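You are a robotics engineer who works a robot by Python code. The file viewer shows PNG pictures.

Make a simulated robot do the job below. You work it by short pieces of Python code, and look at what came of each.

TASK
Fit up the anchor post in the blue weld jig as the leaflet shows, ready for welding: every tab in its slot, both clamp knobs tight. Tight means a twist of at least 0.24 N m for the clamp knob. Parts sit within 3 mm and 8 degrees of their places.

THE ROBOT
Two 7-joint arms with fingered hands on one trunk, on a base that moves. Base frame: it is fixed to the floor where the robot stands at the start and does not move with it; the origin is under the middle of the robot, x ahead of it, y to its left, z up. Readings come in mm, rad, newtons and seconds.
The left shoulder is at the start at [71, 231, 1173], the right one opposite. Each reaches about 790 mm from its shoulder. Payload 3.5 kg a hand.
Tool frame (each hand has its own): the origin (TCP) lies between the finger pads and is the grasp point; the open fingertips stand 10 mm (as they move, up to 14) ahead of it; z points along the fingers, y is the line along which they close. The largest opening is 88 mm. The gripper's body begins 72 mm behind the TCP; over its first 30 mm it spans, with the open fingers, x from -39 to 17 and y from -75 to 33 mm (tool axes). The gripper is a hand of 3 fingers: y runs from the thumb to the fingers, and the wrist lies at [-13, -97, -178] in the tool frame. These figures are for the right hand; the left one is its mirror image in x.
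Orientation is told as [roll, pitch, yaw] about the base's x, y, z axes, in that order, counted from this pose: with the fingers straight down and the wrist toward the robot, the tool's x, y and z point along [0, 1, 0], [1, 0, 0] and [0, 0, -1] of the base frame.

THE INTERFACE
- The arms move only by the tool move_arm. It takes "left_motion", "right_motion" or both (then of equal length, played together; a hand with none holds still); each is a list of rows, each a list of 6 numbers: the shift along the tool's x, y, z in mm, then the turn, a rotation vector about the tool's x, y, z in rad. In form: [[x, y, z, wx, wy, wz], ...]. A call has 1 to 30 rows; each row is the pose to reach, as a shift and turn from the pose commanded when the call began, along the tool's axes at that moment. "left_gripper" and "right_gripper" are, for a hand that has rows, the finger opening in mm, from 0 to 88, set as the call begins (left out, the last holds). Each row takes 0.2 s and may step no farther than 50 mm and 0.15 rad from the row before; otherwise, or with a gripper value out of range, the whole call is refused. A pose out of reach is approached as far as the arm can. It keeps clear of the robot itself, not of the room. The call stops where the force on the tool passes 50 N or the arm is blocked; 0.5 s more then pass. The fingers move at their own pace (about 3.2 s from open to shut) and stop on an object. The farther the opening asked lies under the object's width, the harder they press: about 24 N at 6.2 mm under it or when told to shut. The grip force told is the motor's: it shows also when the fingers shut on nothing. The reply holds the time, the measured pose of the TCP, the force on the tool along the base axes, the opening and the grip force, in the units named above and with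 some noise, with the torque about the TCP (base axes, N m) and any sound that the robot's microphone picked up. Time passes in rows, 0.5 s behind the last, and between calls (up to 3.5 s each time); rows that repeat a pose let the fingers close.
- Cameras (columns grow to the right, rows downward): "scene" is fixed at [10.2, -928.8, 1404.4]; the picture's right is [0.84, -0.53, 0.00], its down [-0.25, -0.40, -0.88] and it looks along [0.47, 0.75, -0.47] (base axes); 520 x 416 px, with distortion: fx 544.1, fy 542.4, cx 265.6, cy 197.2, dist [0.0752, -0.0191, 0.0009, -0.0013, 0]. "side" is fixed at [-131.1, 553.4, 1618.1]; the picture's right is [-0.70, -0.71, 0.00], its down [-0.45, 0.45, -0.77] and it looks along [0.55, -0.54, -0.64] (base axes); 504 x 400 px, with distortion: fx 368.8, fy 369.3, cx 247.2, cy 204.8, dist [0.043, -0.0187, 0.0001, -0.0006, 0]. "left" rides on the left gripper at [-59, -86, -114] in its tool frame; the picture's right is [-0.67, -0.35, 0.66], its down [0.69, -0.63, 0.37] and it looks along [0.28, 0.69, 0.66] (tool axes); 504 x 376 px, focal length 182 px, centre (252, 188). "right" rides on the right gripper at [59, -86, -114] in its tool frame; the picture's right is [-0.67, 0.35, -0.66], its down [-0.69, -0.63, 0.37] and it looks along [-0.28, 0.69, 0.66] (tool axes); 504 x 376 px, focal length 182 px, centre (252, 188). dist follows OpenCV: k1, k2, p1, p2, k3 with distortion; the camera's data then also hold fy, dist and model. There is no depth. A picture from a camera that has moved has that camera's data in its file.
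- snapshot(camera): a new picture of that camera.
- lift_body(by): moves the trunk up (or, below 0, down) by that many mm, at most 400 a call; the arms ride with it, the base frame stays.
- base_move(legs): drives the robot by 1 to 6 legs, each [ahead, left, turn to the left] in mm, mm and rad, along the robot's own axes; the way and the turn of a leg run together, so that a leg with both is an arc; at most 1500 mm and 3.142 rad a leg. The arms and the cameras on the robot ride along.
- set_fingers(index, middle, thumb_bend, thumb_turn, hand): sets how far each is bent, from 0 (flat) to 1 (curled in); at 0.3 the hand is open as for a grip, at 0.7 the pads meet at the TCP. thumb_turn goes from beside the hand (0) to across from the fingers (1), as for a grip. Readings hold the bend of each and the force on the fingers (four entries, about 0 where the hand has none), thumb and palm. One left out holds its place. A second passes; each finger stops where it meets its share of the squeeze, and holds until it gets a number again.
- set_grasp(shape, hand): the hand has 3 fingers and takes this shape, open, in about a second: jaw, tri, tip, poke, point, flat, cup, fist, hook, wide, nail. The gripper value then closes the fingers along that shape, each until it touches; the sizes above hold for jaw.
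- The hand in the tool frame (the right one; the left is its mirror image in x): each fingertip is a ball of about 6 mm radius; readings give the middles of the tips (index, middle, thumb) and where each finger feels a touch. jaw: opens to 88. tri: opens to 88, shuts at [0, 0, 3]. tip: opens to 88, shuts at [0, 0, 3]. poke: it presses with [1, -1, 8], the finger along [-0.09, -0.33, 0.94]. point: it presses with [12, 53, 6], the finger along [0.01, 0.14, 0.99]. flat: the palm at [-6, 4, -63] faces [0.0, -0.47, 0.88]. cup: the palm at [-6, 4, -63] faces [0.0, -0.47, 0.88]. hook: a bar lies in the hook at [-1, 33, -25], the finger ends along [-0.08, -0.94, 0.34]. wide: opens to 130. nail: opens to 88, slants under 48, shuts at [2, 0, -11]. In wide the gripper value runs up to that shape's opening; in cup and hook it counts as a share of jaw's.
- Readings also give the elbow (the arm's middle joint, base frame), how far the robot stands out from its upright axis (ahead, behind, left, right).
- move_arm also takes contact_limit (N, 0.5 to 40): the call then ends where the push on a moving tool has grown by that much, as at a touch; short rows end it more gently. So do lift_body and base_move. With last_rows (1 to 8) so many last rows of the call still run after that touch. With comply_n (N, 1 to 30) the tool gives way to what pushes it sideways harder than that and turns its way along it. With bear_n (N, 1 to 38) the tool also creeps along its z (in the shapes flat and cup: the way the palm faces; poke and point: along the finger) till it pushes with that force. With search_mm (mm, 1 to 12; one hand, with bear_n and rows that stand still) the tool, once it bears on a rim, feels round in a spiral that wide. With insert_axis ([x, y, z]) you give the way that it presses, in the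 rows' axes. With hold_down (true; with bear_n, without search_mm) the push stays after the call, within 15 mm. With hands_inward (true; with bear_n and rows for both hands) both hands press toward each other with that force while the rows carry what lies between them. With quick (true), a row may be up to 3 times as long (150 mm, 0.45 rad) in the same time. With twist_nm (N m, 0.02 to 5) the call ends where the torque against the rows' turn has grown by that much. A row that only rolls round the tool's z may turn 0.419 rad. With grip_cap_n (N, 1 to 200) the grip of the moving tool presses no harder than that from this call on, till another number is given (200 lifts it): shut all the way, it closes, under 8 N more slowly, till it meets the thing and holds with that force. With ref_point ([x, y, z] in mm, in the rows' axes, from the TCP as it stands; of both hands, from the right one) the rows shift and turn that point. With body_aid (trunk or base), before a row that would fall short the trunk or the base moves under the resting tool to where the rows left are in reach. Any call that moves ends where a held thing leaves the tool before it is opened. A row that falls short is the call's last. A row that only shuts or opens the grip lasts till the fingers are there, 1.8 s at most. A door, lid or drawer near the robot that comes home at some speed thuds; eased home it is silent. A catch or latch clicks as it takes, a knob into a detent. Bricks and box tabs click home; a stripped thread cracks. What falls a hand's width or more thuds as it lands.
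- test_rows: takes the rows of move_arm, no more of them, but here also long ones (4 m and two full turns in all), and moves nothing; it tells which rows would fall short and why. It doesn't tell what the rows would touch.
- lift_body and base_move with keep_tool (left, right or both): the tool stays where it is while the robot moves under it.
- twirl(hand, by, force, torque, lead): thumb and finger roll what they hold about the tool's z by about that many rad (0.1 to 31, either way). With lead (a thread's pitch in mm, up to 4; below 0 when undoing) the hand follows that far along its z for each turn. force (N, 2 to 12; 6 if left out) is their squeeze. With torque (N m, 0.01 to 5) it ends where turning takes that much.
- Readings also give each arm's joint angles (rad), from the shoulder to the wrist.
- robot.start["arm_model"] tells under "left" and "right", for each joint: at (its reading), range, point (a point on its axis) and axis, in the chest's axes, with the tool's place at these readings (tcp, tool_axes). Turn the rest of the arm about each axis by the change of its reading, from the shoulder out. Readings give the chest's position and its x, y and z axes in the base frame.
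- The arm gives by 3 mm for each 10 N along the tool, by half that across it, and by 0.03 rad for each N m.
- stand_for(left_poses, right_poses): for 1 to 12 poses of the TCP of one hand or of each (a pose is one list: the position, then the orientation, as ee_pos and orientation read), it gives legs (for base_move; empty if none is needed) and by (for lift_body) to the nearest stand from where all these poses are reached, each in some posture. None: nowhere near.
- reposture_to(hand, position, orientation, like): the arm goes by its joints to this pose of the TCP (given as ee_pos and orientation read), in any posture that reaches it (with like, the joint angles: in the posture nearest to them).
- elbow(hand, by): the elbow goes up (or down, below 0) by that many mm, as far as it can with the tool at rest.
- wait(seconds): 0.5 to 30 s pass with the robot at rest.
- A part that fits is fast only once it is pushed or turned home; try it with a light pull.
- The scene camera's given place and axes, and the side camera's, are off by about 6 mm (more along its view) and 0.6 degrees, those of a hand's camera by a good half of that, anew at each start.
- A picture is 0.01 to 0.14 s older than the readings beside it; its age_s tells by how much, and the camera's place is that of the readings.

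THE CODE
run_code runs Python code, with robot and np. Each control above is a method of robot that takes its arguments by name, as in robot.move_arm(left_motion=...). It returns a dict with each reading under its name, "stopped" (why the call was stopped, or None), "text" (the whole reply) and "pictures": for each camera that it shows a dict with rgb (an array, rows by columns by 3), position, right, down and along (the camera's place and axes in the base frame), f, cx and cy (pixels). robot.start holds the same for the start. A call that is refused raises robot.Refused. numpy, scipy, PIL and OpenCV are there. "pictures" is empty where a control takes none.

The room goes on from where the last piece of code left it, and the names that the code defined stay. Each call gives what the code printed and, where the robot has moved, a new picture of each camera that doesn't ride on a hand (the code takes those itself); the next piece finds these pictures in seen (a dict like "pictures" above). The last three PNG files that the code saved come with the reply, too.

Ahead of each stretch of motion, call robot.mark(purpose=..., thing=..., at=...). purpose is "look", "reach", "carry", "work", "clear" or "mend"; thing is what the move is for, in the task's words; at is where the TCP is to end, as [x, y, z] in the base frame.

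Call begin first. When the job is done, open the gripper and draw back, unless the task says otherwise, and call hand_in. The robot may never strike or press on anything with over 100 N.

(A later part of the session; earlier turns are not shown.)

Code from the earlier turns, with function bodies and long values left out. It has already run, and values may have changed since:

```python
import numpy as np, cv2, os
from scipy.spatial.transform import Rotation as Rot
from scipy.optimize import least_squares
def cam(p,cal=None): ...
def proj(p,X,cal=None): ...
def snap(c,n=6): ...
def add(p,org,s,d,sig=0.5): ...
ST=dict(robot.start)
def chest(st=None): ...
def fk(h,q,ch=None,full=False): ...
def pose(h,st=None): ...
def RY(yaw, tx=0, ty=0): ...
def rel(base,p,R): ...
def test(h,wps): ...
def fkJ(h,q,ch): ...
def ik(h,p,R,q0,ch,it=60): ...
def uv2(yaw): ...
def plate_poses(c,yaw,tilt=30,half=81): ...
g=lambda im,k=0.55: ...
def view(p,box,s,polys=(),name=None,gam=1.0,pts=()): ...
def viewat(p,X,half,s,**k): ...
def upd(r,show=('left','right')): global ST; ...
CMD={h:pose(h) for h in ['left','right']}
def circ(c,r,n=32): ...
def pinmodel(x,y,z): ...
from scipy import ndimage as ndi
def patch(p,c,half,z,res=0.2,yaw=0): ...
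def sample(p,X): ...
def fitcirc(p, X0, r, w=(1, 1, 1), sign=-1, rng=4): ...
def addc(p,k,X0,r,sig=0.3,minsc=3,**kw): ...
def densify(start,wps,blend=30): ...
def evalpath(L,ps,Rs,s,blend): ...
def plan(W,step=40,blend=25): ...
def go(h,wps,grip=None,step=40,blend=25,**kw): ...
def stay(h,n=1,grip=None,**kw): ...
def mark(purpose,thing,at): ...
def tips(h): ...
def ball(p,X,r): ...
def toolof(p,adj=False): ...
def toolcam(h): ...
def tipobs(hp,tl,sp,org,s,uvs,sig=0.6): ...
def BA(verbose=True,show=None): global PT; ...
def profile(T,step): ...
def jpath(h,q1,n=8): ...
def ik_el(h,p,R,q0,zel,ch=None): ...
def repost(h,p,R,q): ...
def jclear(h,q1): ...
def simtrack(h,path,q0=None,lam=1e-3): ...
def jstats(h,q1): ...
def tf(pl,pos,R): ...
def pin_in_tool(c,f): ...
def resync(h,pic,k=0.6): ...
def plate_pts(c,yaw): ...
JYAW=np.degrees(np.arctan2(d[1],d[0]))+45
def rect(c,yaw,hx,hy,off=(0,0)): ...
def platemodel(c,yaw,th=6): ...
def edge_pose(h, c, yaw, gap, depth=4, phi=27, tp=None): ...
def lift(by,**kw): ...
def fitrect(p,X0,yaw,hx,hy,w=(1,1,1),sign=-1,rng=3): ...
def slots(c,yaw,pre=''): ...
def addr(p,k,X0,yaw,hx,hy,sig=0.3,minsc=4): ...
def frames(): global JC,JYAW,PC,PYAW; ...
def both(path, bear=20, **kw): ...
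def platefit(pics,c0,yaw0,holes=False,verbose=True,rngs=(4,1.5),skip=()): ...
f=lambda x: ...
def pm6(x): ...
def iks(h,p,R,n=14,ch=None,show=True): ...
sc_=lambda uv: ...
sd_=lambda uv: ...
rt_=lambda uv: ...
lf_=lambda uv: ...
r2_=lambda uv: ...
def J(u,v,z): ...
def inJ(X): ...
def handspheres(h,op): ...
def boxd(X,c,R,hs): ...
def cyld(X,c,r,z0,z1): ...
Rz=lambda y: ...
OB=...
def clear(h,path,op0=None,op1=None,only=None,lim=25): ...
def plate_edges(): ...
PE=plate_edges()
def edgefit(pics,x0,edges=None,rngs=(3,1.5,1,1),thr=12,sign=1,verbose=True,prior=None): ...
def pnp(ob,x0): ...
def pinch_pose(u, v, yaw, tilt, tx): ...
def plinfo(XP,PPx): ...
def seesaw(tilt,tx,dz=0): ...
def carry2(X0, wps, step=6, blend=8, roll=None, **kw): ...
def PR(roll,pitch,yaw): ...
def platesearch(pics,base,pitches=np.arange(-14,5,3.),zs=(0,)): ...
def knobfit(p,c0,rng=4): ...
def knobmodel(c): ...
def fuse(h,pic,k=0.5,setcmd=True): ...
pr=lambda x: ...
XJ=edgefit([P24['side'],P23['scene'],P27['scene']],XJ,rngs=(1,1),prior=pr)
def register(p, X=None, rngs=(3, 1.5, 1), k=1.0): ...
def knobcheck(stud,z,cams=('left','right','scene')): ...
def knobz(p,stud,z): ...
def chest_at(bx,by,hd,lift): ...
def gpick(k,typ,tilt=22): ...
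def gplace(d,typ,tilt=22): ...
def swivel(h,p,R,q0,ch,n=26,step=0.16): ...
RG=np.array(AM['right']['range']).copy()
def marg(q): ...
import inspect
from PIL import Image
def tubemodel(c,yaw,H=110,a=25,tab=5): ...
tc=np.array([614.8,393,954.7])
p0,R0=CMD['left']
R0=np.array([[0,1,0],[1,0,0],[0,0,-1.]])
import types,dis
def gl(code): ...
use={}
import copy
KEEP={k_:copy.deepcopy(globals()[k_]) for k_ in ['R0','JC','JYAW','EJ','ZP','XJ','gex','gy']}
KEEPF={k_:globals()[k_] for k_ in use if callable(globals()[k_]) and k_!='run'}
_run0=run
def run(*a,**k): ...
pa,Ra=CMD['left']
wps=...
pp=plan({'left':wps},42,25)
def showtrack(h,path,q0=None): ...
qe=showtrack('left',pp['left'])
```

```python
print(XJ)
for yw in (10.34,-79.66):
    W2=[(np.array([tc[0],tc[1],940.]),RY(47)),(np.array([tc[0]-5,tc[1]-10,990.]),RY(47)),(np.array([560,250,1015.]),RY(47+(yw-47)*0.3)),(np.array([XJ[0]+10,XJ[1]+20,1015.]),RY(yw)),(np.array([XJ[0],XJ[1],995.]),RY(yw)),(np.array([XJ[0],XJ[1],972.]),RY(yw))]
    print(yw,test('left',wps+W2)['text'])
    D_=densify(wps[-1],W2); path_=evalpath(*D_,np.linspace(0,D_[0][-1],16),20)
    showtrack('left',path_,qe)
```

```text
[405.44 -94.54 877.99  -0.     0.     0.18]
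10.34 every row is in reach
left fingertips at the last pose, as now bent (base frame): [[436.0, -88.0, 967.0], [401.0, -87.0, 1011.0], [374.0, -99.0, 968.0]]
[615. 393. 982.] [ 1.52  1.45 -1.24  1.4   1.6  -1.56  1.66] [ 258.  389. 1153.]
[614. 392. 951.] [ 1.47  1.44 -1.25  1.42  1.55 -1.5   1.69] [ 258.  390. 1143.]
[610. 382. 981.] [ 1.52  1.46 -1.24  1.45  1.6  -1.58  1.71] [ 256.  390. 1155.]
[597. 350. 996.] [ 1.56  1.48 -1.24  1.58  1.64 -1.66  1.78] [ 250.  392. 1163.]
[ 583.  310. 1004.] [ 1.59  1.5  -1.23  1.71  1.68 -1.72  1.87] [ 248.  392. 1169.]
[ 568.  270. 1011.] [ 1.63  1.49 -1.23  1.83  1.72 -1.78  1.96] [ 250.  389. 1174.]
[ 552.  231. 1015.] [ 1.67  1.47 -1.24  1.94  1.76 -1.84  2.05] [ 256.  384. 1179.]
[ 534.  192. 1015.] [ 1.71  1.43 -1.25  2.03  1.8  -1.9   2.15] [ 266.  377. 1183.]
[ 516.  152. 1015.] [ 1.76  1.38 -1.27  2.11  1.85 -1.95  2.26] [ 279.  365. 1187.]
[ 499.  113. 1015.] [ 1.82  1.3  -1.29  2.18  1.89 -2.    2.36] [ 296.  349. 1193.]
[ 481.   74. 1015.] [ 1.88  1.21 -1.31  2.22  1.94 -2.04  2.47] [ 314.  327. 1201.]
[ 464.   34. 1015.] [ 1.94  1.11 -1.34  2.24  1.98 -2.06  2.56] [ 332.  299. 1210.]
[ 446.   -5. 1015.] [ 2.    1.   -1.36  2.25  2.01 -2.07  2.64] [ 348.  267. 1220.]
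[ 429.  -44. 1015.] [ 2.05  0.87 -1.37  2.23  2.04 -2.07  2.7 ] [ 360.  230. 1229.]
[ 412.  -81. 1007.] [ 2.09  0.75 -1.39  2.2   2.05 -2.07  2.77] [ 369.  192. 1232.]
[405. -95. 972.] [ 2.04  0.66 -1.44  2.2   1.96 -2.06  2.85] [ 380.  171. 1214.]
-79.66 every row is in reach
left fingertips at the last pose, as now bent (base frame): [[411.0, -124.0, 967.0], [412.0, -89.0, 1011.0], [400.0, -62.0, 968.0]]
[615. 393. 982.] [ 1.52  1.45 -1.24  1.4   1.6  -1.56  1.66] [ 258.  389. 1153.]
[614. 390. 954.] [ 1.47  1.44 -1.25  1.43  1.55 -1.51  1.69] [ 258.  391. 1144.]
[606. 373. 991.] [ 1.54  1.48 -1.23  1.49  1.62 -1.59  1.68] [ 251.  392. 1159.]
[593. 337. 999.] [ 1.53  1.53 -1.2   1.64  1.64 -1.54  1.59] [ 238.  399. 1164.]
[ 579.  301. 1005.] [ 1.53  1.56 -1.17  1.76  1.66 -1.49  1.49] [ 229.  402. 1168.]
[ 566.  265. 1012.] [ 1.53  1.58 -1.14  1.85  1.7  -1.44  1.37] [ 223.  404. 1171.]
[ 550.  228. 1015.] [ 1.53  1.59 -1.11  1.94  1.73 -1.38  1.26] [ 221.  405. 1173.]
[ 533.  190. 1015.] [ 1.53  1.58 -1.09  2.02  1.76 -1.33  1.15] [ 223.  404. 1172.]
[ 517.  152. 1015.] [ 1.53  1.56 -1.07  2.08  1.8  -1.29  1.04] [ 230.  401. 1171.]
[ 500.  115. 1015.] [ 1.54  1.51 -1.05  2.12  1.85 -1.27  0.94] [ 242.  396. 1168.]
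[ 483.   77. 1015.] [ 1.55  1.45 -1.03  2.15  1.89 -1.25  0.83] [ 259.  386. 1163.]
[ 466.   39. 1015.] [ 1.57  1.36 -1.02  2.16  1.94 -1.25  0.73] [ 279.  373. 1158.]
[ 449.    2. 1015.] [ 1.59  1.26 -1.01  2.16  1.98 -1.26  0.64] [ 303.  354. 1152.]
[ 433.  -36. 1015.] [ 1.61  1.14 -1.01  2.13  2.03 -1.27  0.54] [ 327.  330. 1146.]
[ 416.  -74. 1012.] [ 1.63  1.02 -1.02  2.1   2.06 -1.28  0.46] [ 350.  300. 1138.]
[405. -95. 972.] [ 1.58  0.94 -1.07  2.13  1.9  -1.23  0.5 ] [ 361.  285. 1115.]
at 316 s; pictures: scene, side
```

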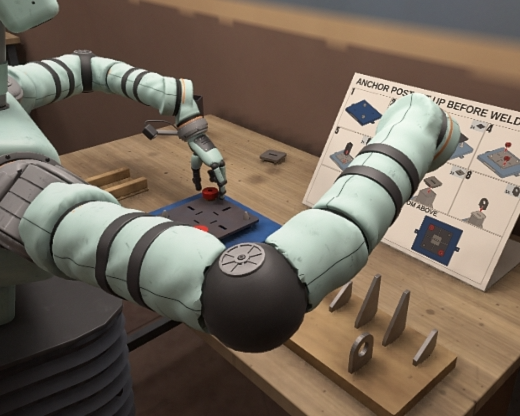

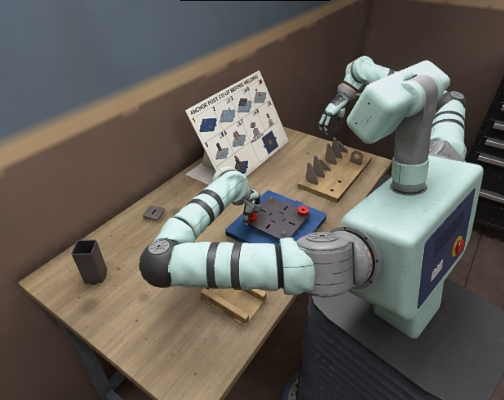

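```python
mark('reach','tube',[tc[0],tc[1],940])
r=run(pp,{'left':80},grip_cap_n=200)
r=upd(robot.set_grasp(shape='jaw',hand='left'),show=['left'])
P33={c:snap(c,6) for c in ('left','scene','side')}
fuse('left',P33['left'])
viewat(P33['left'],tc-[0,0,40],85,5.5,polys=tubemodel(tc,47),name='a.png',gam=0.6)
viewat(P33['side'],tc-[0,0,30],45,10,polys=tubemodel(tc,47),name='b.png',gam=0.6)
viewat(P33['scene'],tc-[0,0,30],45,10,polys=tubemodel(tc,47),name='c.png',gam=0.6)
```

```text
t 320.4 stopped: None {"left joints allow a turn about the tool's z of": [1.745, -1.222]}
  left pos [614.4, 395.4, 982.3] ori [-0.11  0.11 47.1 ] F [-0.6, 0.0, -0.5] T [0.0, 0.03, -0.01] open 77.0 grip 0.1
     q [1.517, 1.468, -1.232, 1.415, 1.606, -1.56, 1.66] elbow [252.7, 392.1, 1155.4] tips [[-0.1, 45.8, 3.4], [6.7, -3.4, -40.0], [0.0, -46.2, 2.3]] ff [0.0, 0.1, 0.0, 0.0, 0.0, 0.0]
   err left [-0.4  2.4  0.3] [-2.83 -0.1   1.7 ]
t 321.3 stopped: None {}
  left pos [614.4, 395.3, 982.4] ori [-0.11  0.11 47.1 ] F [-0.2, 0.0, -0.4] T [0.03, -0.02, 0.03] open 77.8 grip 0.1
     q [1.517, 1.468, -1.232, 1.415, 1.606, -1.56, 1.66] elbow [252.7, 392.1, 1155.4] tips [[-5.6, 50.7, 1.7], [9.1, 45.2, 4.1], [0.5, -50.1, 1.1]] ff [0.0, 0.0, 0.1, 0.0, 0.0, 0.1]
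at 323 s; pictures: scene, side, a.png, b.png, c.png
```

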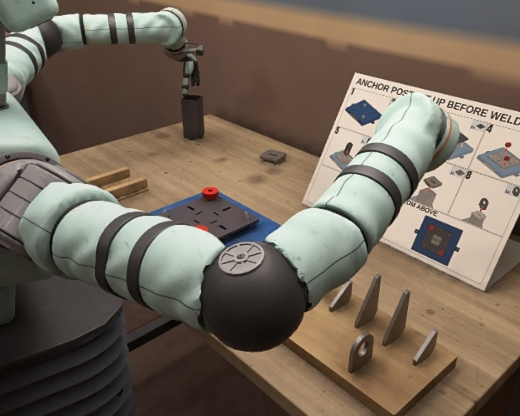

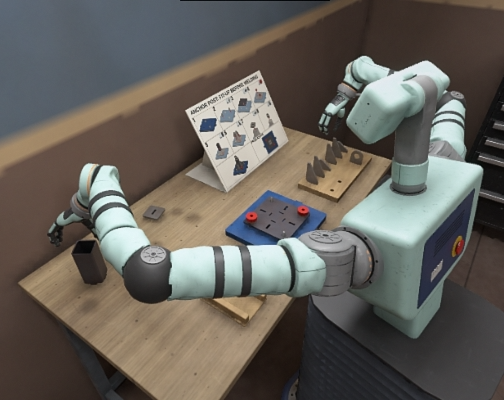

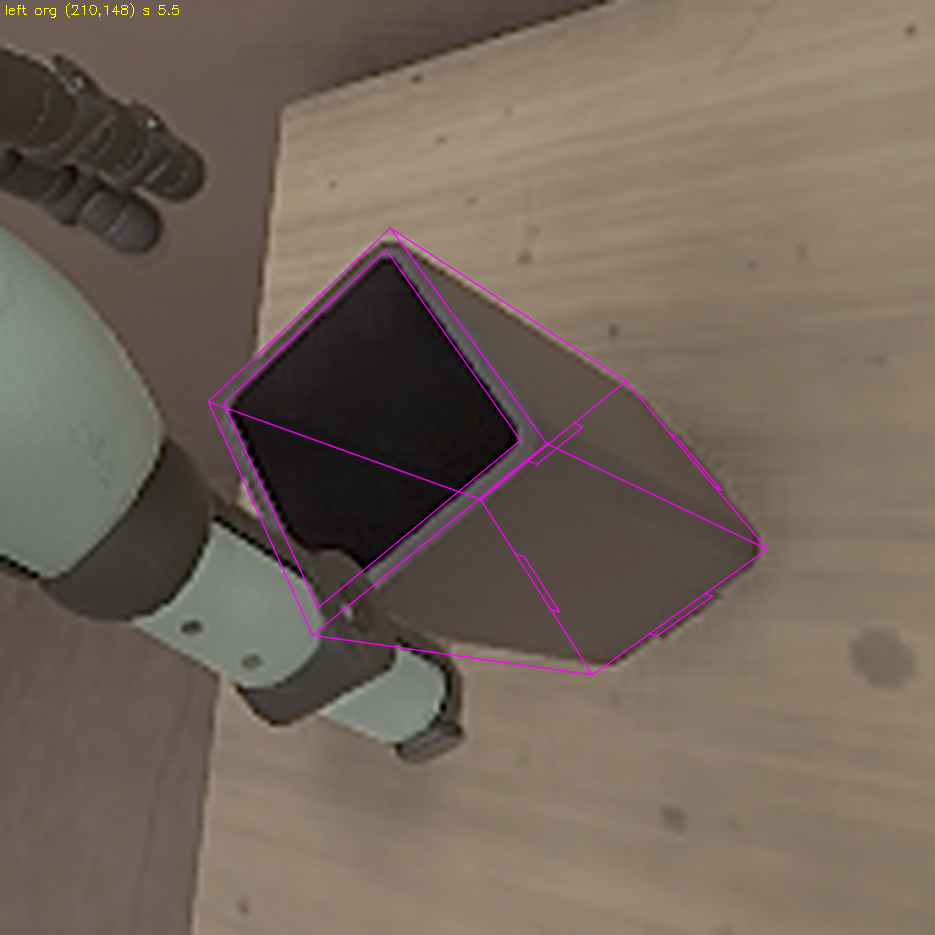

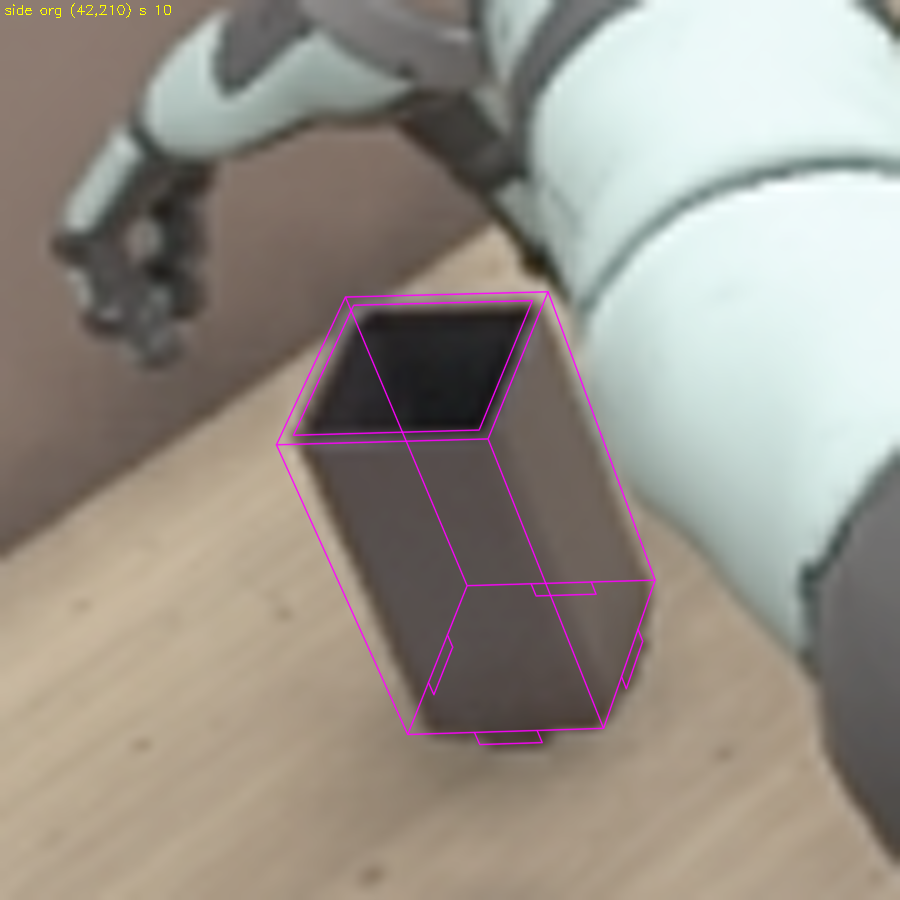

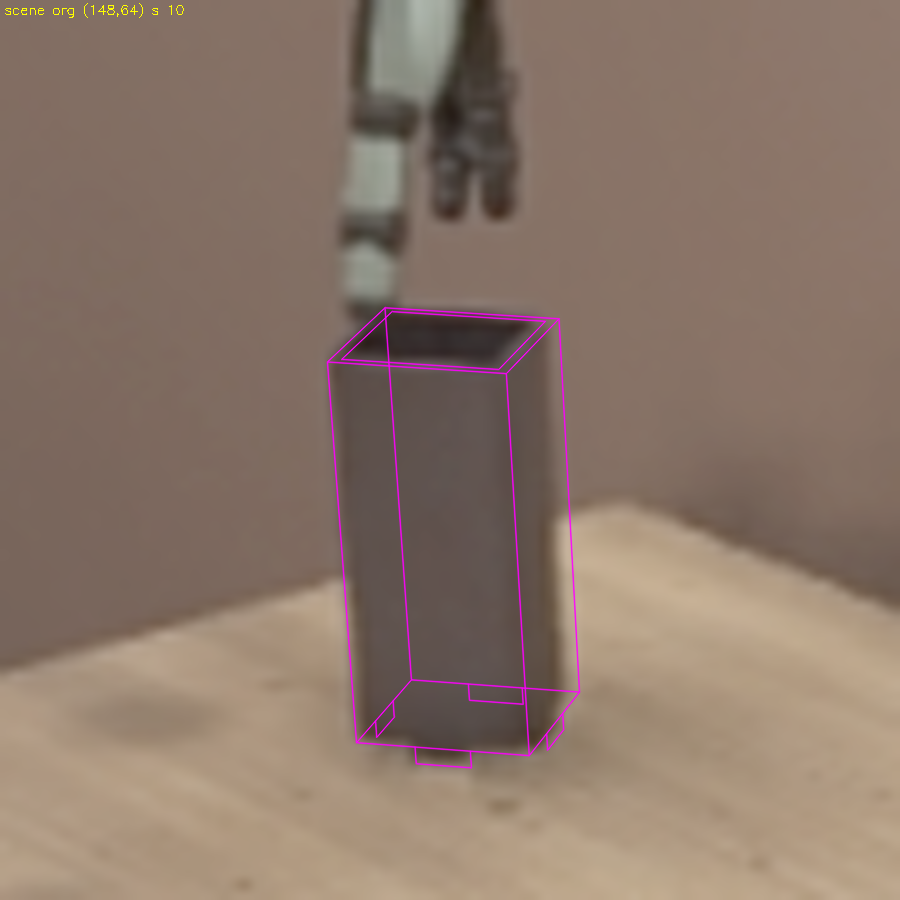

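```python
def seg(a,b,n=8,m=0.12):
    a=np.array(a,float); b=np.array(b,float); s=np.linspace(m,1-m,n)[:,None]
    return a+(b-a)*s,np.tile((b-a)/np.linalg.norm(b-a),(n,1))
def cat(L): return np.vstack([l[0] for l in L]),np.vstack([l[1] for l in L])
def XR(x): return Rot.from_euler('xyz',x[3:6]).as_matrix()
def mfit(pics,x0,efn,rngs=(3,1.5,1,1),thr=7,prior=None,verbose=True,wts=None):
    x=np.array(x0,float)
    for rng in rngs:
        ob=[]; xv=x.copy()
        for ip,pc in enumerate(pics):
            Q_,T_=efn(pc,x,xv); Rm=XR(x); X=Q_@Rm.T+x[:3]; uv=proj(pc,X)
            tv=proj(pc,X+0.1*T_@Rm.T)-uv; nv=np.stack([tv[:,1],-tv[:,0]],1); nv/=np.linalg.norm(nv,axis=1)[:,None]
            if 'sp' not in pc: pc['sp']=[ndi.spline_filter(pc['rgb'][...,k].astype(float)) for k in range(3)]
            ts=np.arange(-rng,rng+0.01,0.1); S_=uv[:,None]+ts[None,:,None]*nv[:,None]-0.5
            tn=np.stack([-nv[:,1],nv[:,0]],1)[:,None]
            smp=lambda A:np.stack([sum(ndi.map_coordinates(pc['sp'][k],[(A+o*tn)[...,1],(A+o*tn)[...,0]],order=3,prefilter=False,mode='nearest') for o in (-0.8,0,0.8))/3 for k in range(3)],-1)
            G=np.linalg.norm(smp(S_+0.6*nv[:,None])-smp(S_-0.6*nv[:,None]),axis=-1)/1.73; j=G.argmax(1)
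            H,Wd=pc['rgb'].shape[:2]
            ok=(G.max(1)>thr)&(j>0)&(j<len(ts)-1)&(uv[:,0]>3)&(uv[:,0]<Wd-3)&(uv[:,1]>3)&(uv[:,1]<H-3)
            ok&=~occl(pc,X)
            ob.append((pc,ok,nv[ok],(uv+ts[j][:,None]*nv)[ok],1 if wts is None else wts[ip])); pc['hits']=ob[-1][3]
        def f(x):
            return np.concatenate([w*((proj(pc,efn(pc,x,xv)[0][ok]@XR(x).T+x[:3])-m)*n).sum(1) for pc,ok,n,m,w in ob]+([prior(x)] if prior else []))
        s=least_squares(f,x,loss='cauchy',f_scale=0.5,x_scale=[1,1,1,.01,.01,.01]+[1]*(len(x)-6)); x=s.x
    if verbose:
        sd=np.sqrt(np.diag(np.linalg.pinv(s.jac.T@s.jac)))*0.5
        print([(pc['name'],int(ok.sum())) for pc,ok,_,_,_ in ob],x[:3],np.degrees(x[3:6]),x[6:],'med %.2f'%np.median(np.abs(s.fun)),'sd',sd[:3],np.degrees(sd[3:6]),sd[6:])
    return x
def occl(pc,X):
    # hidden by a hand (spheres as they were when the picture was taken)
    S_=pc.get('sph')
    if S_ is None: return np.zeros(len(X),bool)
    t=cam(pc)[1]; d=X-t; L=np.linalg.norm(d,axis=1); d=d/L[:,None]; c=S_[:,:3]-t
    keep=np.linalg.norm(c,axis=1)>S_[:,3]+25; c=c[keep]; rr=S_[keep,3]
    al=d@c.T; dist=np.sqrt(np.maximum((c**2).sum(1)[None]-al**2,0))
    return ((dist<rr[None]+0.5)&(al>0)&(al<L[:,None])).any(1)
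def sphs():
    out=[]
    for h in CMD:
        S_=handspheres(h,ST[h+'_opening']); pz,Rr=pose(h); out.append(np.c_[S_[:,:3]@Rr.T+pz,S_[:,3]])
    return np.vstack(out)
def snaps(cams=('left','right','scene','side'),n=6):
    D={c:snap(c,n) for c in cams}
    for c in D: D[c]['sph']=sphs()
    return D
for c_ in P33: P33[c_]['sph']=sphs()
TP=[110,5.0,22.0,25.0,5.0]
def tubeedges(pc,x,xv):
    H,rc,ai,a,tab=(list(x[6:])+TP[len(x)-6:])
    t=XR(xv).T@(cam(pc)[1]-xv[:3]); L=[]
    for k in range(4):
        R2=Rz(90*k); n=R2[:,0]
        if t[2]>10: L.append(seg(R2@[ai,-ai,0],R2@[ai,ai,0],10))
        if t@n>25.5:
            L+=[seg(R2@[a,-21,-H],R2@[a,-9,-H],4),seg(R2@[a,9,-H],R2@[a,21,-H],4),seg(R2@[a,-7,-H-tab],R2@[a,7,-H-tab],3,0.2)]
        else: L.append(seg(R2@[a,-21,0],R2@[a,21,0],8))
    an=np.linspace(0,2*np.pi,72,endpoint=False)+0.01; e=np.c_[np.cos(an),np.sin(an)]
    pt=np.sign(e)*20+5*e; d=pt-t[:2]; ang=np.arctan2(d[:,0]*t[1]-d[:,1]*t[0],-(d@t[:2]))
    for j in (ang.argmin(),ang.argmax()):
        c=np.sign(e[j])*(a-rc)+rc*e[j]; L.append(seg([*c,0],[*c,-H],16,0.05))
    return cat(L)
x0=np.r_[tc,0,0,np.radians(47),TP]
xt=mfit([P33['left']],x0,tubeedges,prior=lambda x:np.r_[x[3:5]*100,(x[2]-x[6]-x[10]-839.7)*0.5,(x[9]-25)*0.5])
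xt2=mfit([P33['left'],P33['scene'],P33['side']],x0,tubeedges,prior=lambda x:np.r_[x[3:5]*100,(x[2]-x[6]-x[10]-839.7)*0.5,(x[9]-25)*0.5])
def showfit(pc,x,efn,half,s,name,gam=0.6,c=None,polys=()):
    Q_,T_=efn(pc,x,x); X=Q_@XR(x).T+x[:3]; cc=proj(pc,X.mean(0) if c is None else c).round()
    im=view(pc,(cc[0]-half,cc[1]-half,cc[0]+half,cc[1]+half),s,gam=gam,polys=polys)
    for u_ in (proj(pc,X)-(cc-half))*s-0.5: cv2.circle(im,tuple(int(round(v)) for v in u_),2,(255,0,255),-1)
    for u_ in (pc.get('hits',np.zeros((0,2)))-(cc-half))*s-0.5: cv2.circle(im,tuple(int(round(v)) for v in u_),1,(0,255,0),-1)
    Image.fromarray(im).save(name)
showfit(P33['left'],xt,tubeedges,60,8,'a.png')
```

```text
[('left', 92)] [614.71 391.84 955.18] [ 0.04  0.05 47.4 ] [110.34   7.31  21.95  25.18   5.12] med 0.02 sd [0.21 1.12 1.52] [0.15 0.24 0.36] [1.62 1.24 0.28 0.45 1.42]
[('left', 92), ('scene', 98), ('side', 93)] [614.63 392.32 954.59] [ 0.06  0.16 47.12] [109.13   9.01  22.13  25.6    5.24] med 0.21 sd [0.13 0.22 0.28] [0.14 0.16 0.39] [0.66 0.85 0.11 0.21 0.86]
at 323 s; pictures: a.png
```

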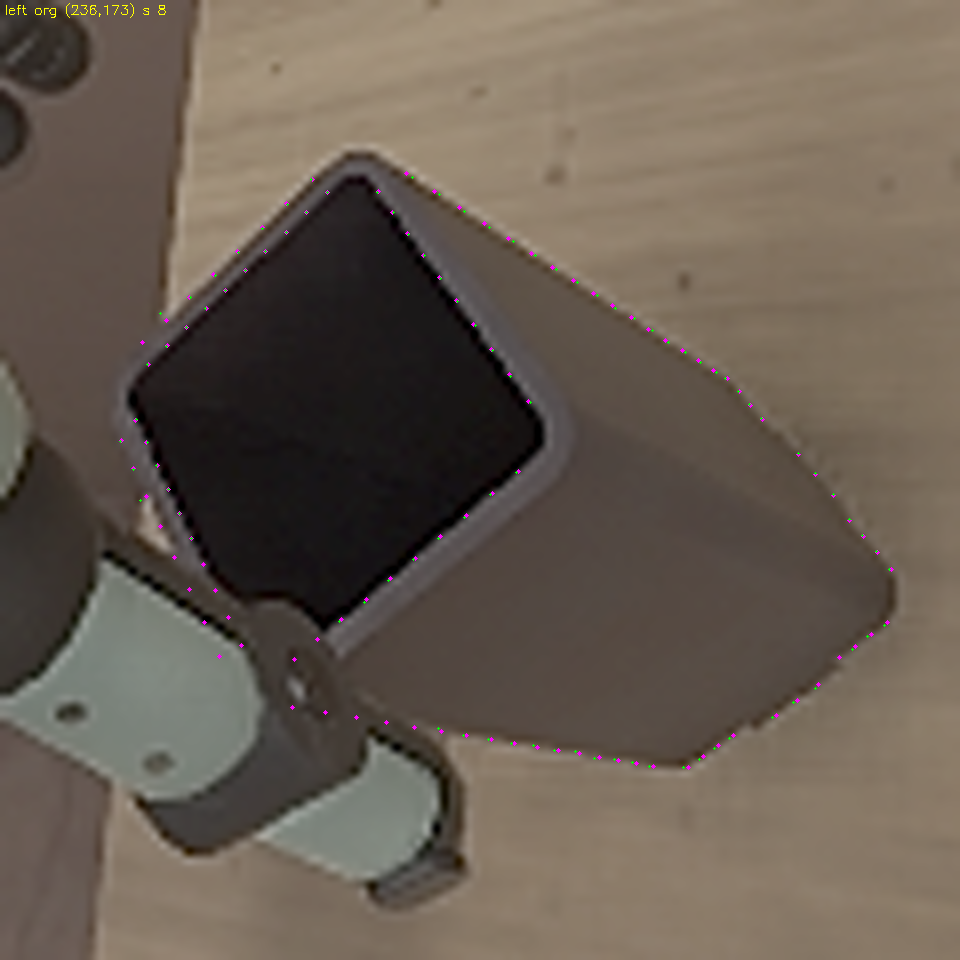

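```python
TP=[110,6.8,21.9,25.0,5.0]
Rt_=RY(47.3)
tg=np.array([614.7,392.0,945.5])-Rt_@np.array([1.0,0.0,0])
r=go('left',[(tg+[0,0,14],Rt_),(tg,Rt_)],grip=64,step=14,blend=8)
r=stay('left',4,grip=36,grip_cap_n=24)
print(r['left_touch'])
P34=snaps(('left','scene','side')); fuse('left',P34['left'],setcmd=False)
xt=mfit([P34['left']],xt[:6],tubeedges)
def intool(pc,x):
    a_,R_=toolof(pc,True); return R_.T@(x[:3]-a_),R_.T@XR(x)
gp,gR=intool(P34['left'],xt); print(gp,gR)
showfit(P34['left'],xt,tubeedges,70,7,'a.png')
```

```text
t 326.4 stopped: None {"left joints allow a turn about the tool's z of": [1.745, -1.222]}
  left pos [615.0, 391.9, 945.2] ori [ 0.   -0.29 47.56] F [0.9, -0.2, 0.8] T [-0.01, -0.02, 0.03] open 63.2 grip 0.1
     q [1.452, 1.447, -1.248, 1.44, 1.531, -1.496, 1.712] elbow [254.9, 392.0, 1143.8] tips [[-5.1, 38.2, 2.3], [9.1, 37.1, 3.1], [0.5, -38.5, 2.4]] ff [0.2, 0.0, 0.1, 0.0, 0.1, 0.0]
   err left [-0.43  0.58 -0.3 ] [ 3.68 -3.38  4.46]
t 328.3 stopped: None {'left_mean force': [-0.19, -0.03, -0.09], 'left_touch': [[-5.5, 25.1, 3.0], [8.9, 24.5, 3.4], [0.0, -24.9, 3.0]], 'right_mean force': [0.14, 0.04, -0.09], "left joints allow a turn about the tool's z of": [1.745, -1.222]}
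  left pos [615.0, 392.1, 945.2] ori [ 0.06 -0.29 47.56] F [-1.1, -0.3, -0.3] T [-0.01, -0.02, -0.02] open 40.4 grip 17.7
     q [1.452, 1.447, -1.248, 1.44, 1.531, -1.496, 1.71] elbow [254.9, 392.0, 1143.8] tips [[-5.0, 27.5, 3.0], [9.2, 28.9, 3.5], [0.1, -27.3, 2.9]] ff [11.2, 6.9, 0.0, 0.0, 17.9, 0.0]
   err left [-0.43  0.78 -0.3 ] [ 4.36 -2.65  4.46]
[[-5.5, 25.1, 3.0], [8.9, 24.5, 3.4], [0.0, -24.9, 3.0]]
[('left', 78)] [614.23 392.86 955.91] [ 0.    0.04 47.52] [] med 0.05 sd [0.17 0.35 0.35] [0.11 0.17 0.35] []
[  1.55   0.25 -10.75] [[-0.    1.    0.  ]
 [ 1.    0.    0.01]
 [ 0.01  0.   -1.  ]]
at 328 s; pictures: scene, side, a.png
```

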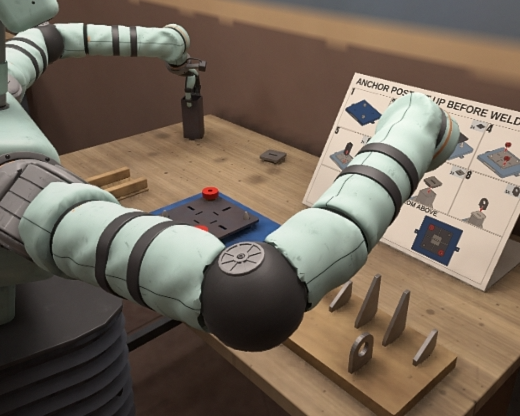

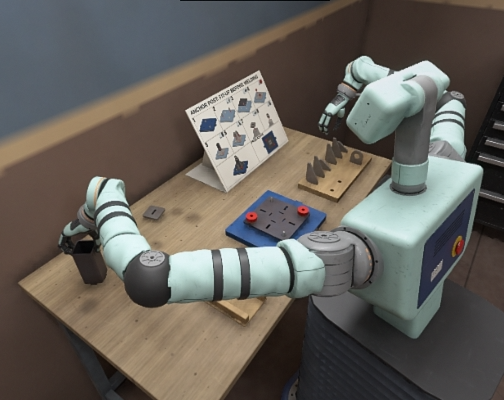

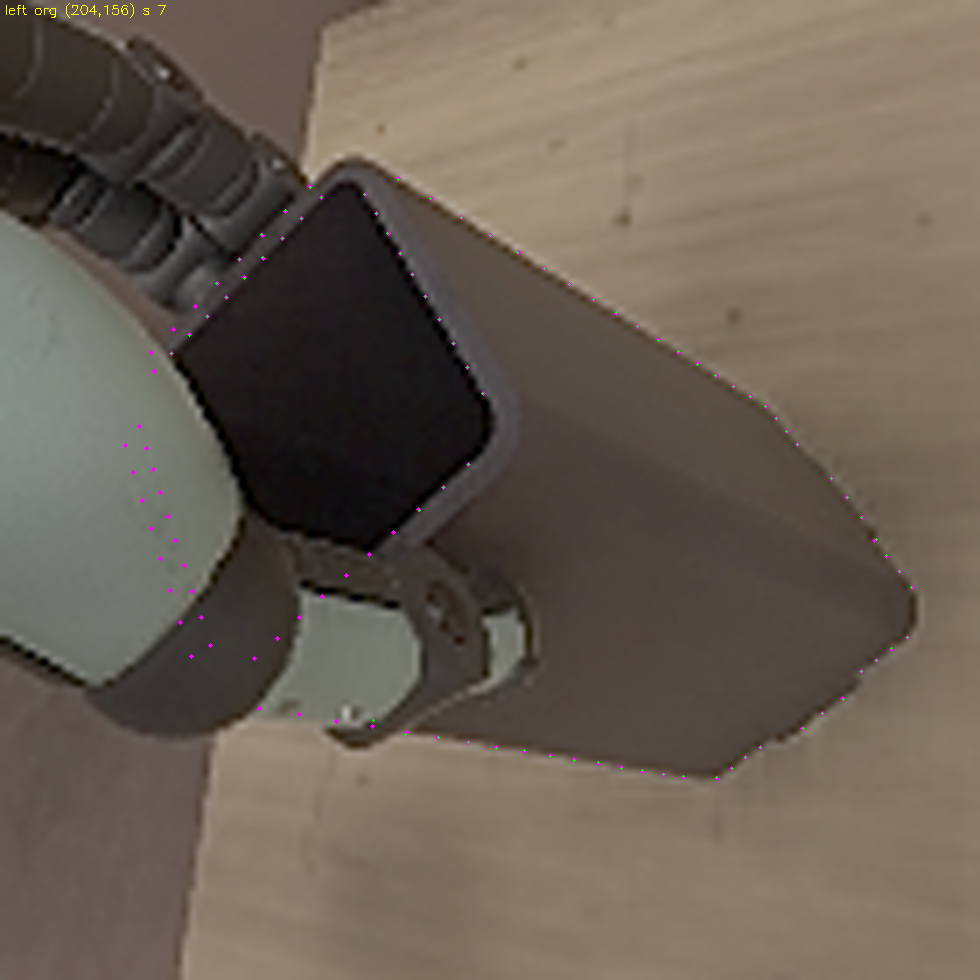

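```python
def toolfor(gp,gR,pos,Robj):
    Rr=Robj@gR.T; return np.array(pos,float)-Rr@gp,Rr
TY=JYAW-90
ph,Rh=toolfor(gp,gR,[XJ[0],XJ[1],878+115+9],Rz(TY)); print(ph)
pa,Ra=CMD['left']
W2=[(pa+[0,0,30],Ra),(np.array([590,320,1015.]),RY(30)),(ph+[12,28,28],Rh),(ph+[0,0,20],Rh),(ph,Rh)]
pp=plan({'left':W2},32,18)
print(len(pp['left']),np.array([x_[0] for x_ in pp['left']])[-8:])
mark('carry','tube',ph-[0,0,14])
r=run(pp,{'left':30})
print(r.get('left_touch'))
P35=snaps(); fuse('left',P35['left'],setcmd=False)
a_,R_=toolof(P35['left'],True)
xt=mfit([P35['left']],np.r_[a_+R_@gp,Rot.from_matrix(R_@gR).as_euler('xyz')],tubeedges,rngs=(5,3,1.5,1))
print(intool(P35['left'],xt))
showfit(P35['left'],xt,tubeedges,90,5.5,'a.png',polys=pm6(XJ))
showfit(P35['right'],xt,tubeedges,60,8,'b.png',polys=pm6(XJ))
```

```text
[403.9  -94.63 991.25]
27 [[ 448.01    4.68 1018.46]
 [ 438.63  -16.15 1018.69]
 [ 429.25  -36.98 1018.92]
 [ 419.83  -57.93 1019.  ]
 [ 409.29  -82.05 1014.36]
 [ 404.27  -93.77 1003.52]
 [ 403.9   -94.63  994.04]
 [ 403.9   -94.63  991.25]]
t 334.7 stopped: None {'left_touch': [[-5.2, 24.8, 3.0], [9.3, 24.9, 3.0], [-0.2, -25.6, 3.9]], "left joints allow a turn about the tool's z of": [1.222, -2.618]}
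  left pos [402.5, -94.1, 988.5] ori [  0.46  -0.34 -79.47] F [0.1, 0.3, -4.9] T [0.0, 0.01, 0.0] open 38.8 grip 24.3
     q [1.604, 0.96, -1.037, 2.154, 1.941, -1.253, 0.531] elbow [357.5, 286.3, 1125.2] tips [[-5.0, 27.5, 3.0], [9.2, 28.9, 3.5], [0.1, -27.3, 2.9]] ff [14.8, 9.1, 0.0, 0.1, 23.8, 0.0]
   err left [-1.4   0.53 -2.75] [ 1.13 -6.21  3.25]
[[-5.2, 24.8, 3.0], [9.3, 24.9, 3.0], [-0.2, -25.6, 3.9]]
[('left', 78)] [ 405.18  -94.31 1000.16] [ -0.38  -0.16 -79.58] [] med 0.08 sd [0.23 0.35 0.36] [0.12 0.19 0.37] []
(array([  1.81,   0.3 , -10.29]), array([[-0.  ,  1.  ,  0.01],
       [ 1.  ,  0.  ,  0.  ],
       [ 0.  ,  0.01, -1.  ]]))
at 335 s; pictures: scene, side, a.png, b.png
```

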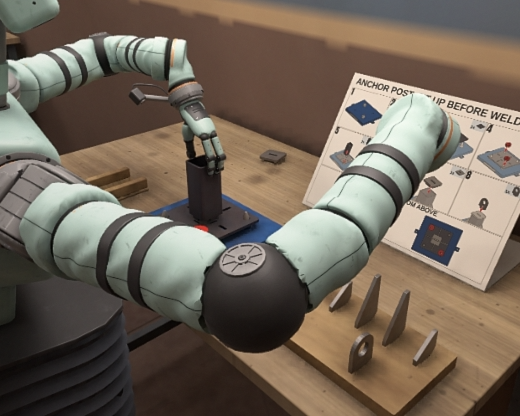

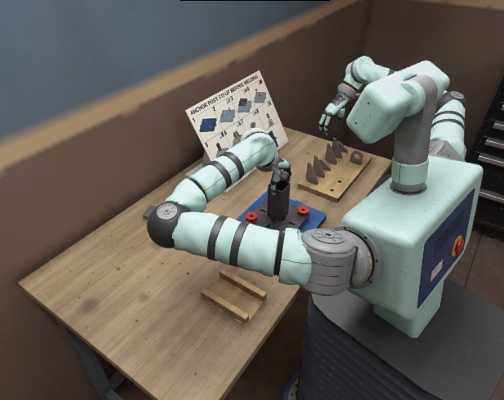

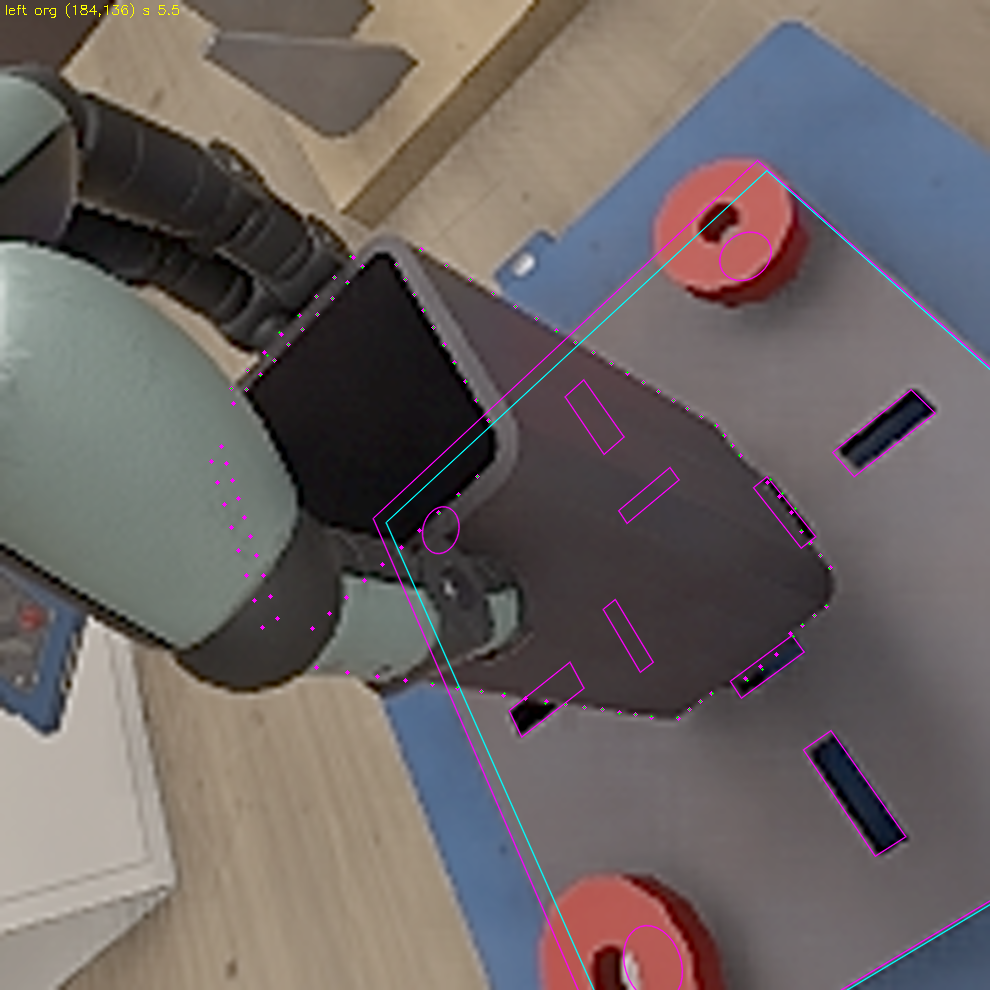

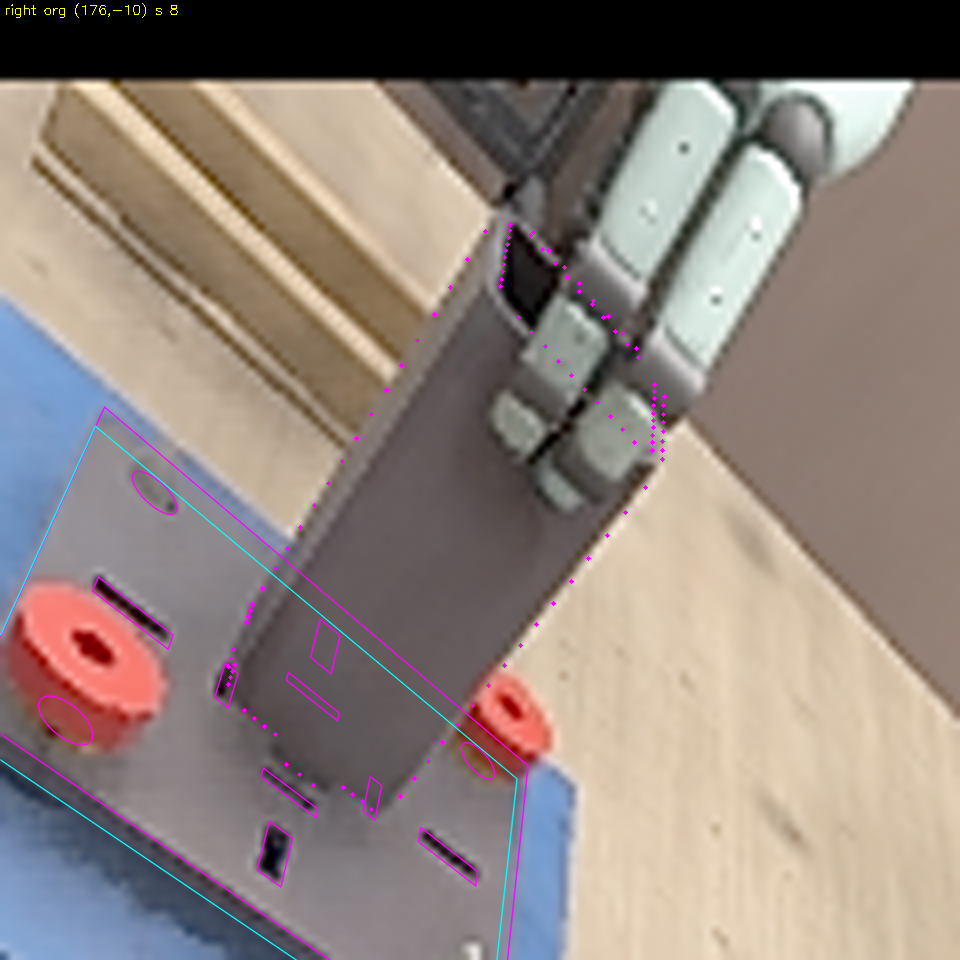

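```python
def boxhide(pc,X,c,Rb,hs):
    t=(cam(pc)[1]-c)@Rb; Y=(X-c)@Rb; d=Y-t; hs=np.array(hs,float)
    with np.errstate(divide='ignore',invalid='ignore'):
        t1=(-hs-t)/d; t2=(hs-t)/d
    lo=np.minimum(t1,t2).max(1); hi=np.maximum(t1,t2).min(1)
    return (lo<hi)&(lo<0.995)&(hi>0)
HID=[(np.r_[PT['s1'][:2],888],np.eye(3),(16,16,10)),(np.r_[PT['s2'][:2],888],np.eye(3),(16,16,10))]
def register2(pc,extra=(),rngs=(3,1.5,1)):
    X=PE[0]@XR(XJ).T+XJ[:3]; ok=~occl(pc,X)
    for b in HID+list(extra): ok&=~boxhide(pc,X,*b)
    x=edgefit([pc],XJ,edges=(PE[0][ok],PE[1][ok]),rngs=rngs,prior=lambda x:np.r_[(x[:3]-XJ[:3])*0.25,(x[3:]-XJ[3:])*200],verbose=False)
    D=Rot.from_euler('xyz',XJ[3:])*Rot.from_euler('xyz',x[3:]).inv(); Rr,t=cam(pc)
    adj=pc.get('adj',np.zeros(6)); dt=XJ[:3]+D.apply(t-x[:3])-t
    pc['adj']=np.r_[adj[:3]+dt,(D*Rot.from_rotvec(adj[3:])).as_rotvec()]
    print('register',pc['name'],ok.sum(),len(ok),XJ[:3]-x[:3],np.degrees(D.as_rotvec()))
tb=(xt[:3]-[0,0,57],XR(xt),(26,26,58))
for c_ in ('left','right'): register2(P35[c_],[tb])
def tubeedges_nt(pc,x,xv):
    Q_,T_=tubeedges(pc,x,xv); ok=Q_[:,2]>-112; return Q_[ok],T_[ok]
for cs_ in (['left'],['left','right'],['left','right','scene']):
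    x_=mfit([P35[c_] for c_ in cs_],xt,tubeedges_nt); print('   bottom - plate',x_[:3]+XR(x_)@[0,0,-115]-XJ[:3],np.degrees(x_[5])-TY)
    if len(cs_)==2: xt=x_
showfit(P35['left'],xt,tubeedges,40,12,'a.png',polys=pm6(XJ),c=XJ[:3]+[-15,15,0])
showfit(P35['right'],xt,tubeedges,30,16,'b.png',polys=pm6(XJ),c=XJ[:3])
```

```text
register left 43 128 [ 0.63  0.   -0.72] [-0.01  0.   -0.02]
register right 70 128 [ 0.72 -0.64 -0.18] [-0.01  0.05 -0.01]
[('left', 72)] [405.86 -94.35 999.39] [ -0.35  -0.18 -79.62] [] med 0.08 sd [0.24 0.37 0.37] [0.11 0.21 0.36] []
   bottom - plate [-0.22 -0.29  6.4 ] 0.04563406364987088
[('left', 70), ('right', 61)] [405.78 -94.26 999.43] [ -0.37  -0.23 -79.58] [] med 0.10 sd [0.15 0.24 0.22] [0.11 0.17 0.31] []
   bottom - plate [-0.32 -0.32  6.44] 0.08505586962823486
[('left', 70), ('right', 62), ('scene', 67)] [405.81 -94.33 999.35] [ -0.38  -0.21 -79.58] [] med 0.10 sd [0.12 0.19 0.14] [0.1  0.15 0.3 ] []
   bottom - plate [-0.31 -0.35  6.35] 0.08249043684008939
at 335 s; pictures: a.png, b.png
```

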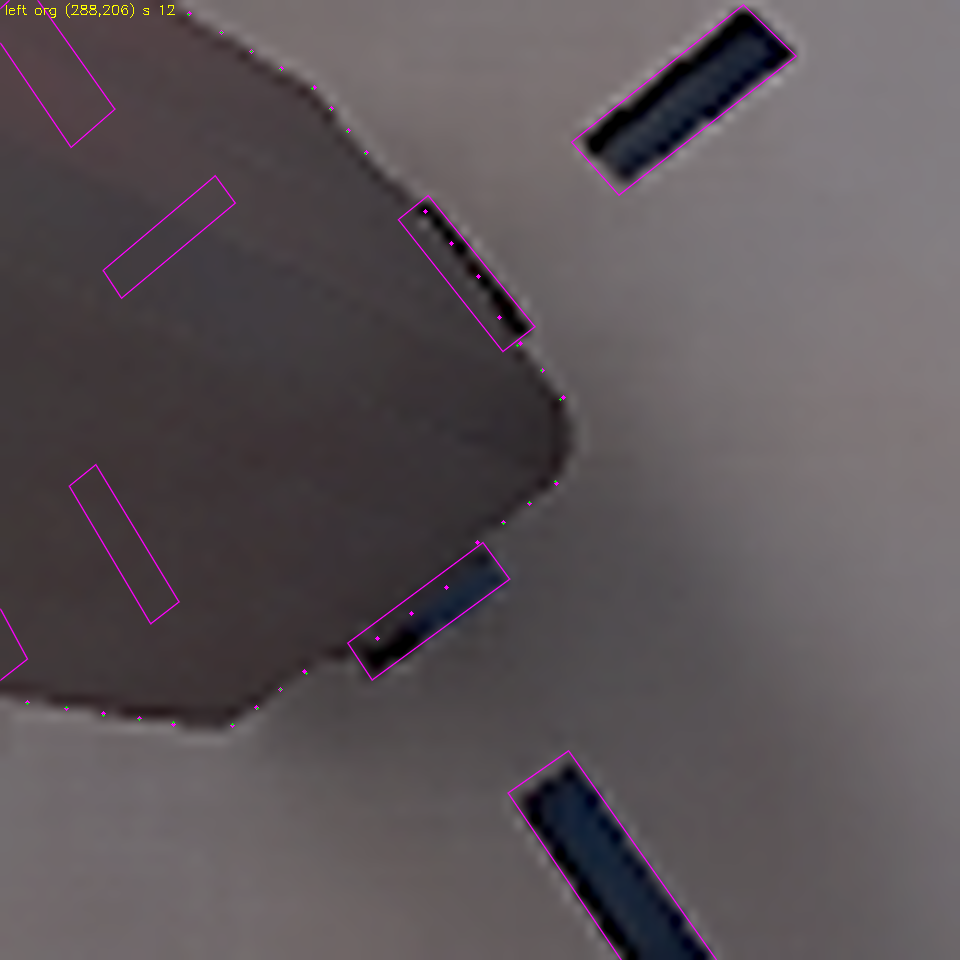

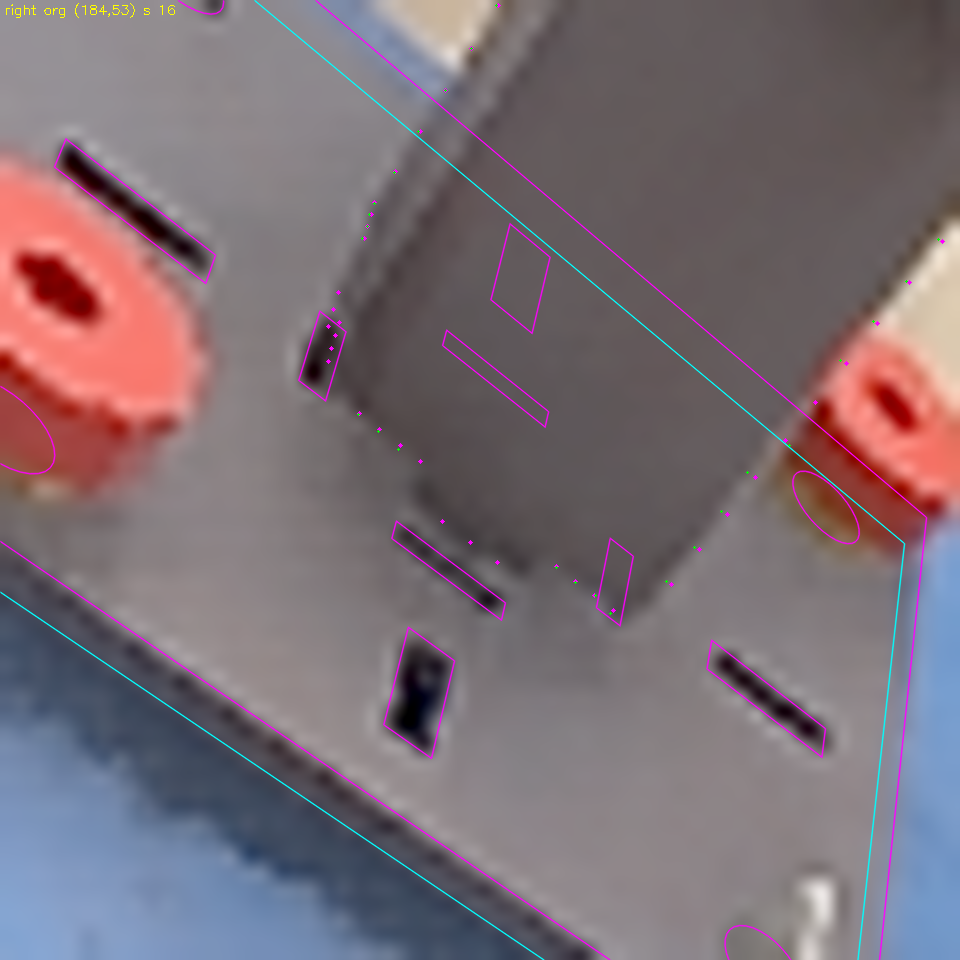

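```python
def corr(h,x,pos,Rd):
    D=Rd@XR(x).T; pz,Rr=CMD[h]; return np.array(pos,float)+D@(pz-x[:3]),D@Rr
pe,Re=corr('left',xt,[XJ[0],XJ[1],988.0],Rz(TY)); print(pe,CMD['left'][0])
path=[(pe+[0,0,dz],Re) for dz in (9,7,5.5,4,2.5,1,0,-1,-2,-3,-4)]
r=run({'left':path},contact_limit=8)
P36=snaps(); fuse('left',P36['left'],setcmd=False)
tb=(np.r_[XJ[:2],934],Rz(TY),(26,26,58))
for c_ in ('left','right'): register2(P36[c_],[tb])
gp,gR=intool(P35['left'],xt); a_,R_=toolof(P36['left'],True)
xt=mfit([P36[c_] for c_ in ('left','right','scene')],np.r_[a_+R_@gp,Rot.from_matrix(R_@gR).as_euler('xyz')],tubeedges_nt); print('   bottom - plate',xt[:3]+XR(xt)@[0,0,-110]-XJ[:3],np.degrees(xt[5])-TY)
showfit(P36['left'],xt,tubeedges_nt,40,12,'a.png',c=XJ[:3]+[-15,15,0])
showfit(P36['right'],xt,tubeedges_nt,30,16,'b.png',c=XJ[:3])
```

```text
[403.61 -94.85 979.81] [403.9  -94.63 991.25]
t 337.6 stopped: stopped in row 11 (left hand): the force on the tool changed by as much as was asked; the commanded pose now lies on the row's line, as far along as the tool got {'left_touch': [[-5.7, 24.9, 3.1], [9.2, 25.2, 3.1], [-1.1, -25.7, 3.6]], "left joints allow a turn about the tool's z of": [1.396, -2.618], 'stopped in row 11 (left hand)': "the force on the tool changed by as much as was asked; the commanded pose now lies on the row's line, as far along as the tool got"}
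  left pos [404.1, -94.6, 976.4] ori [  0.8    0.17 -79.53] F [0.2, 0.5, -3.4] T [-0.05, 0.01, 0.03] open 38.8 grip 23.7
     q [1.587, 0.949, -1.052, 2.157, 1.902, -1.248, 0.534] elbow [357.7, 286.5, 1116.3] tips [[-5.0, 27.5, 3.0], [9.1, 27.5, 3.7], [-1.4, -28.5, 3.1]] ff [15.1, 8.5, 0.1, 0.0, 23.8, 0.0]
register left 35 128 [ 0.59 -0.77 -0.09] [-0.03  0.02  0.01]
register right 60 128 [ 0.84 -0.51 -0.21] [-0.01  0.05 -0.01]
[('left', 75), ('right', 66), ('scene', 70)] [405.61 -94.26 987.84] [  0.04  -0.28 -78.81] [] med 0.12 sd [0.12 0.24 0.15] [0.1  0.18 0.31] []
   bottom - plate [ 0.35 -0.24 -0.16] 0.8552670139196152
at 338 s; pictures: scene, side, a.png, b.png
```

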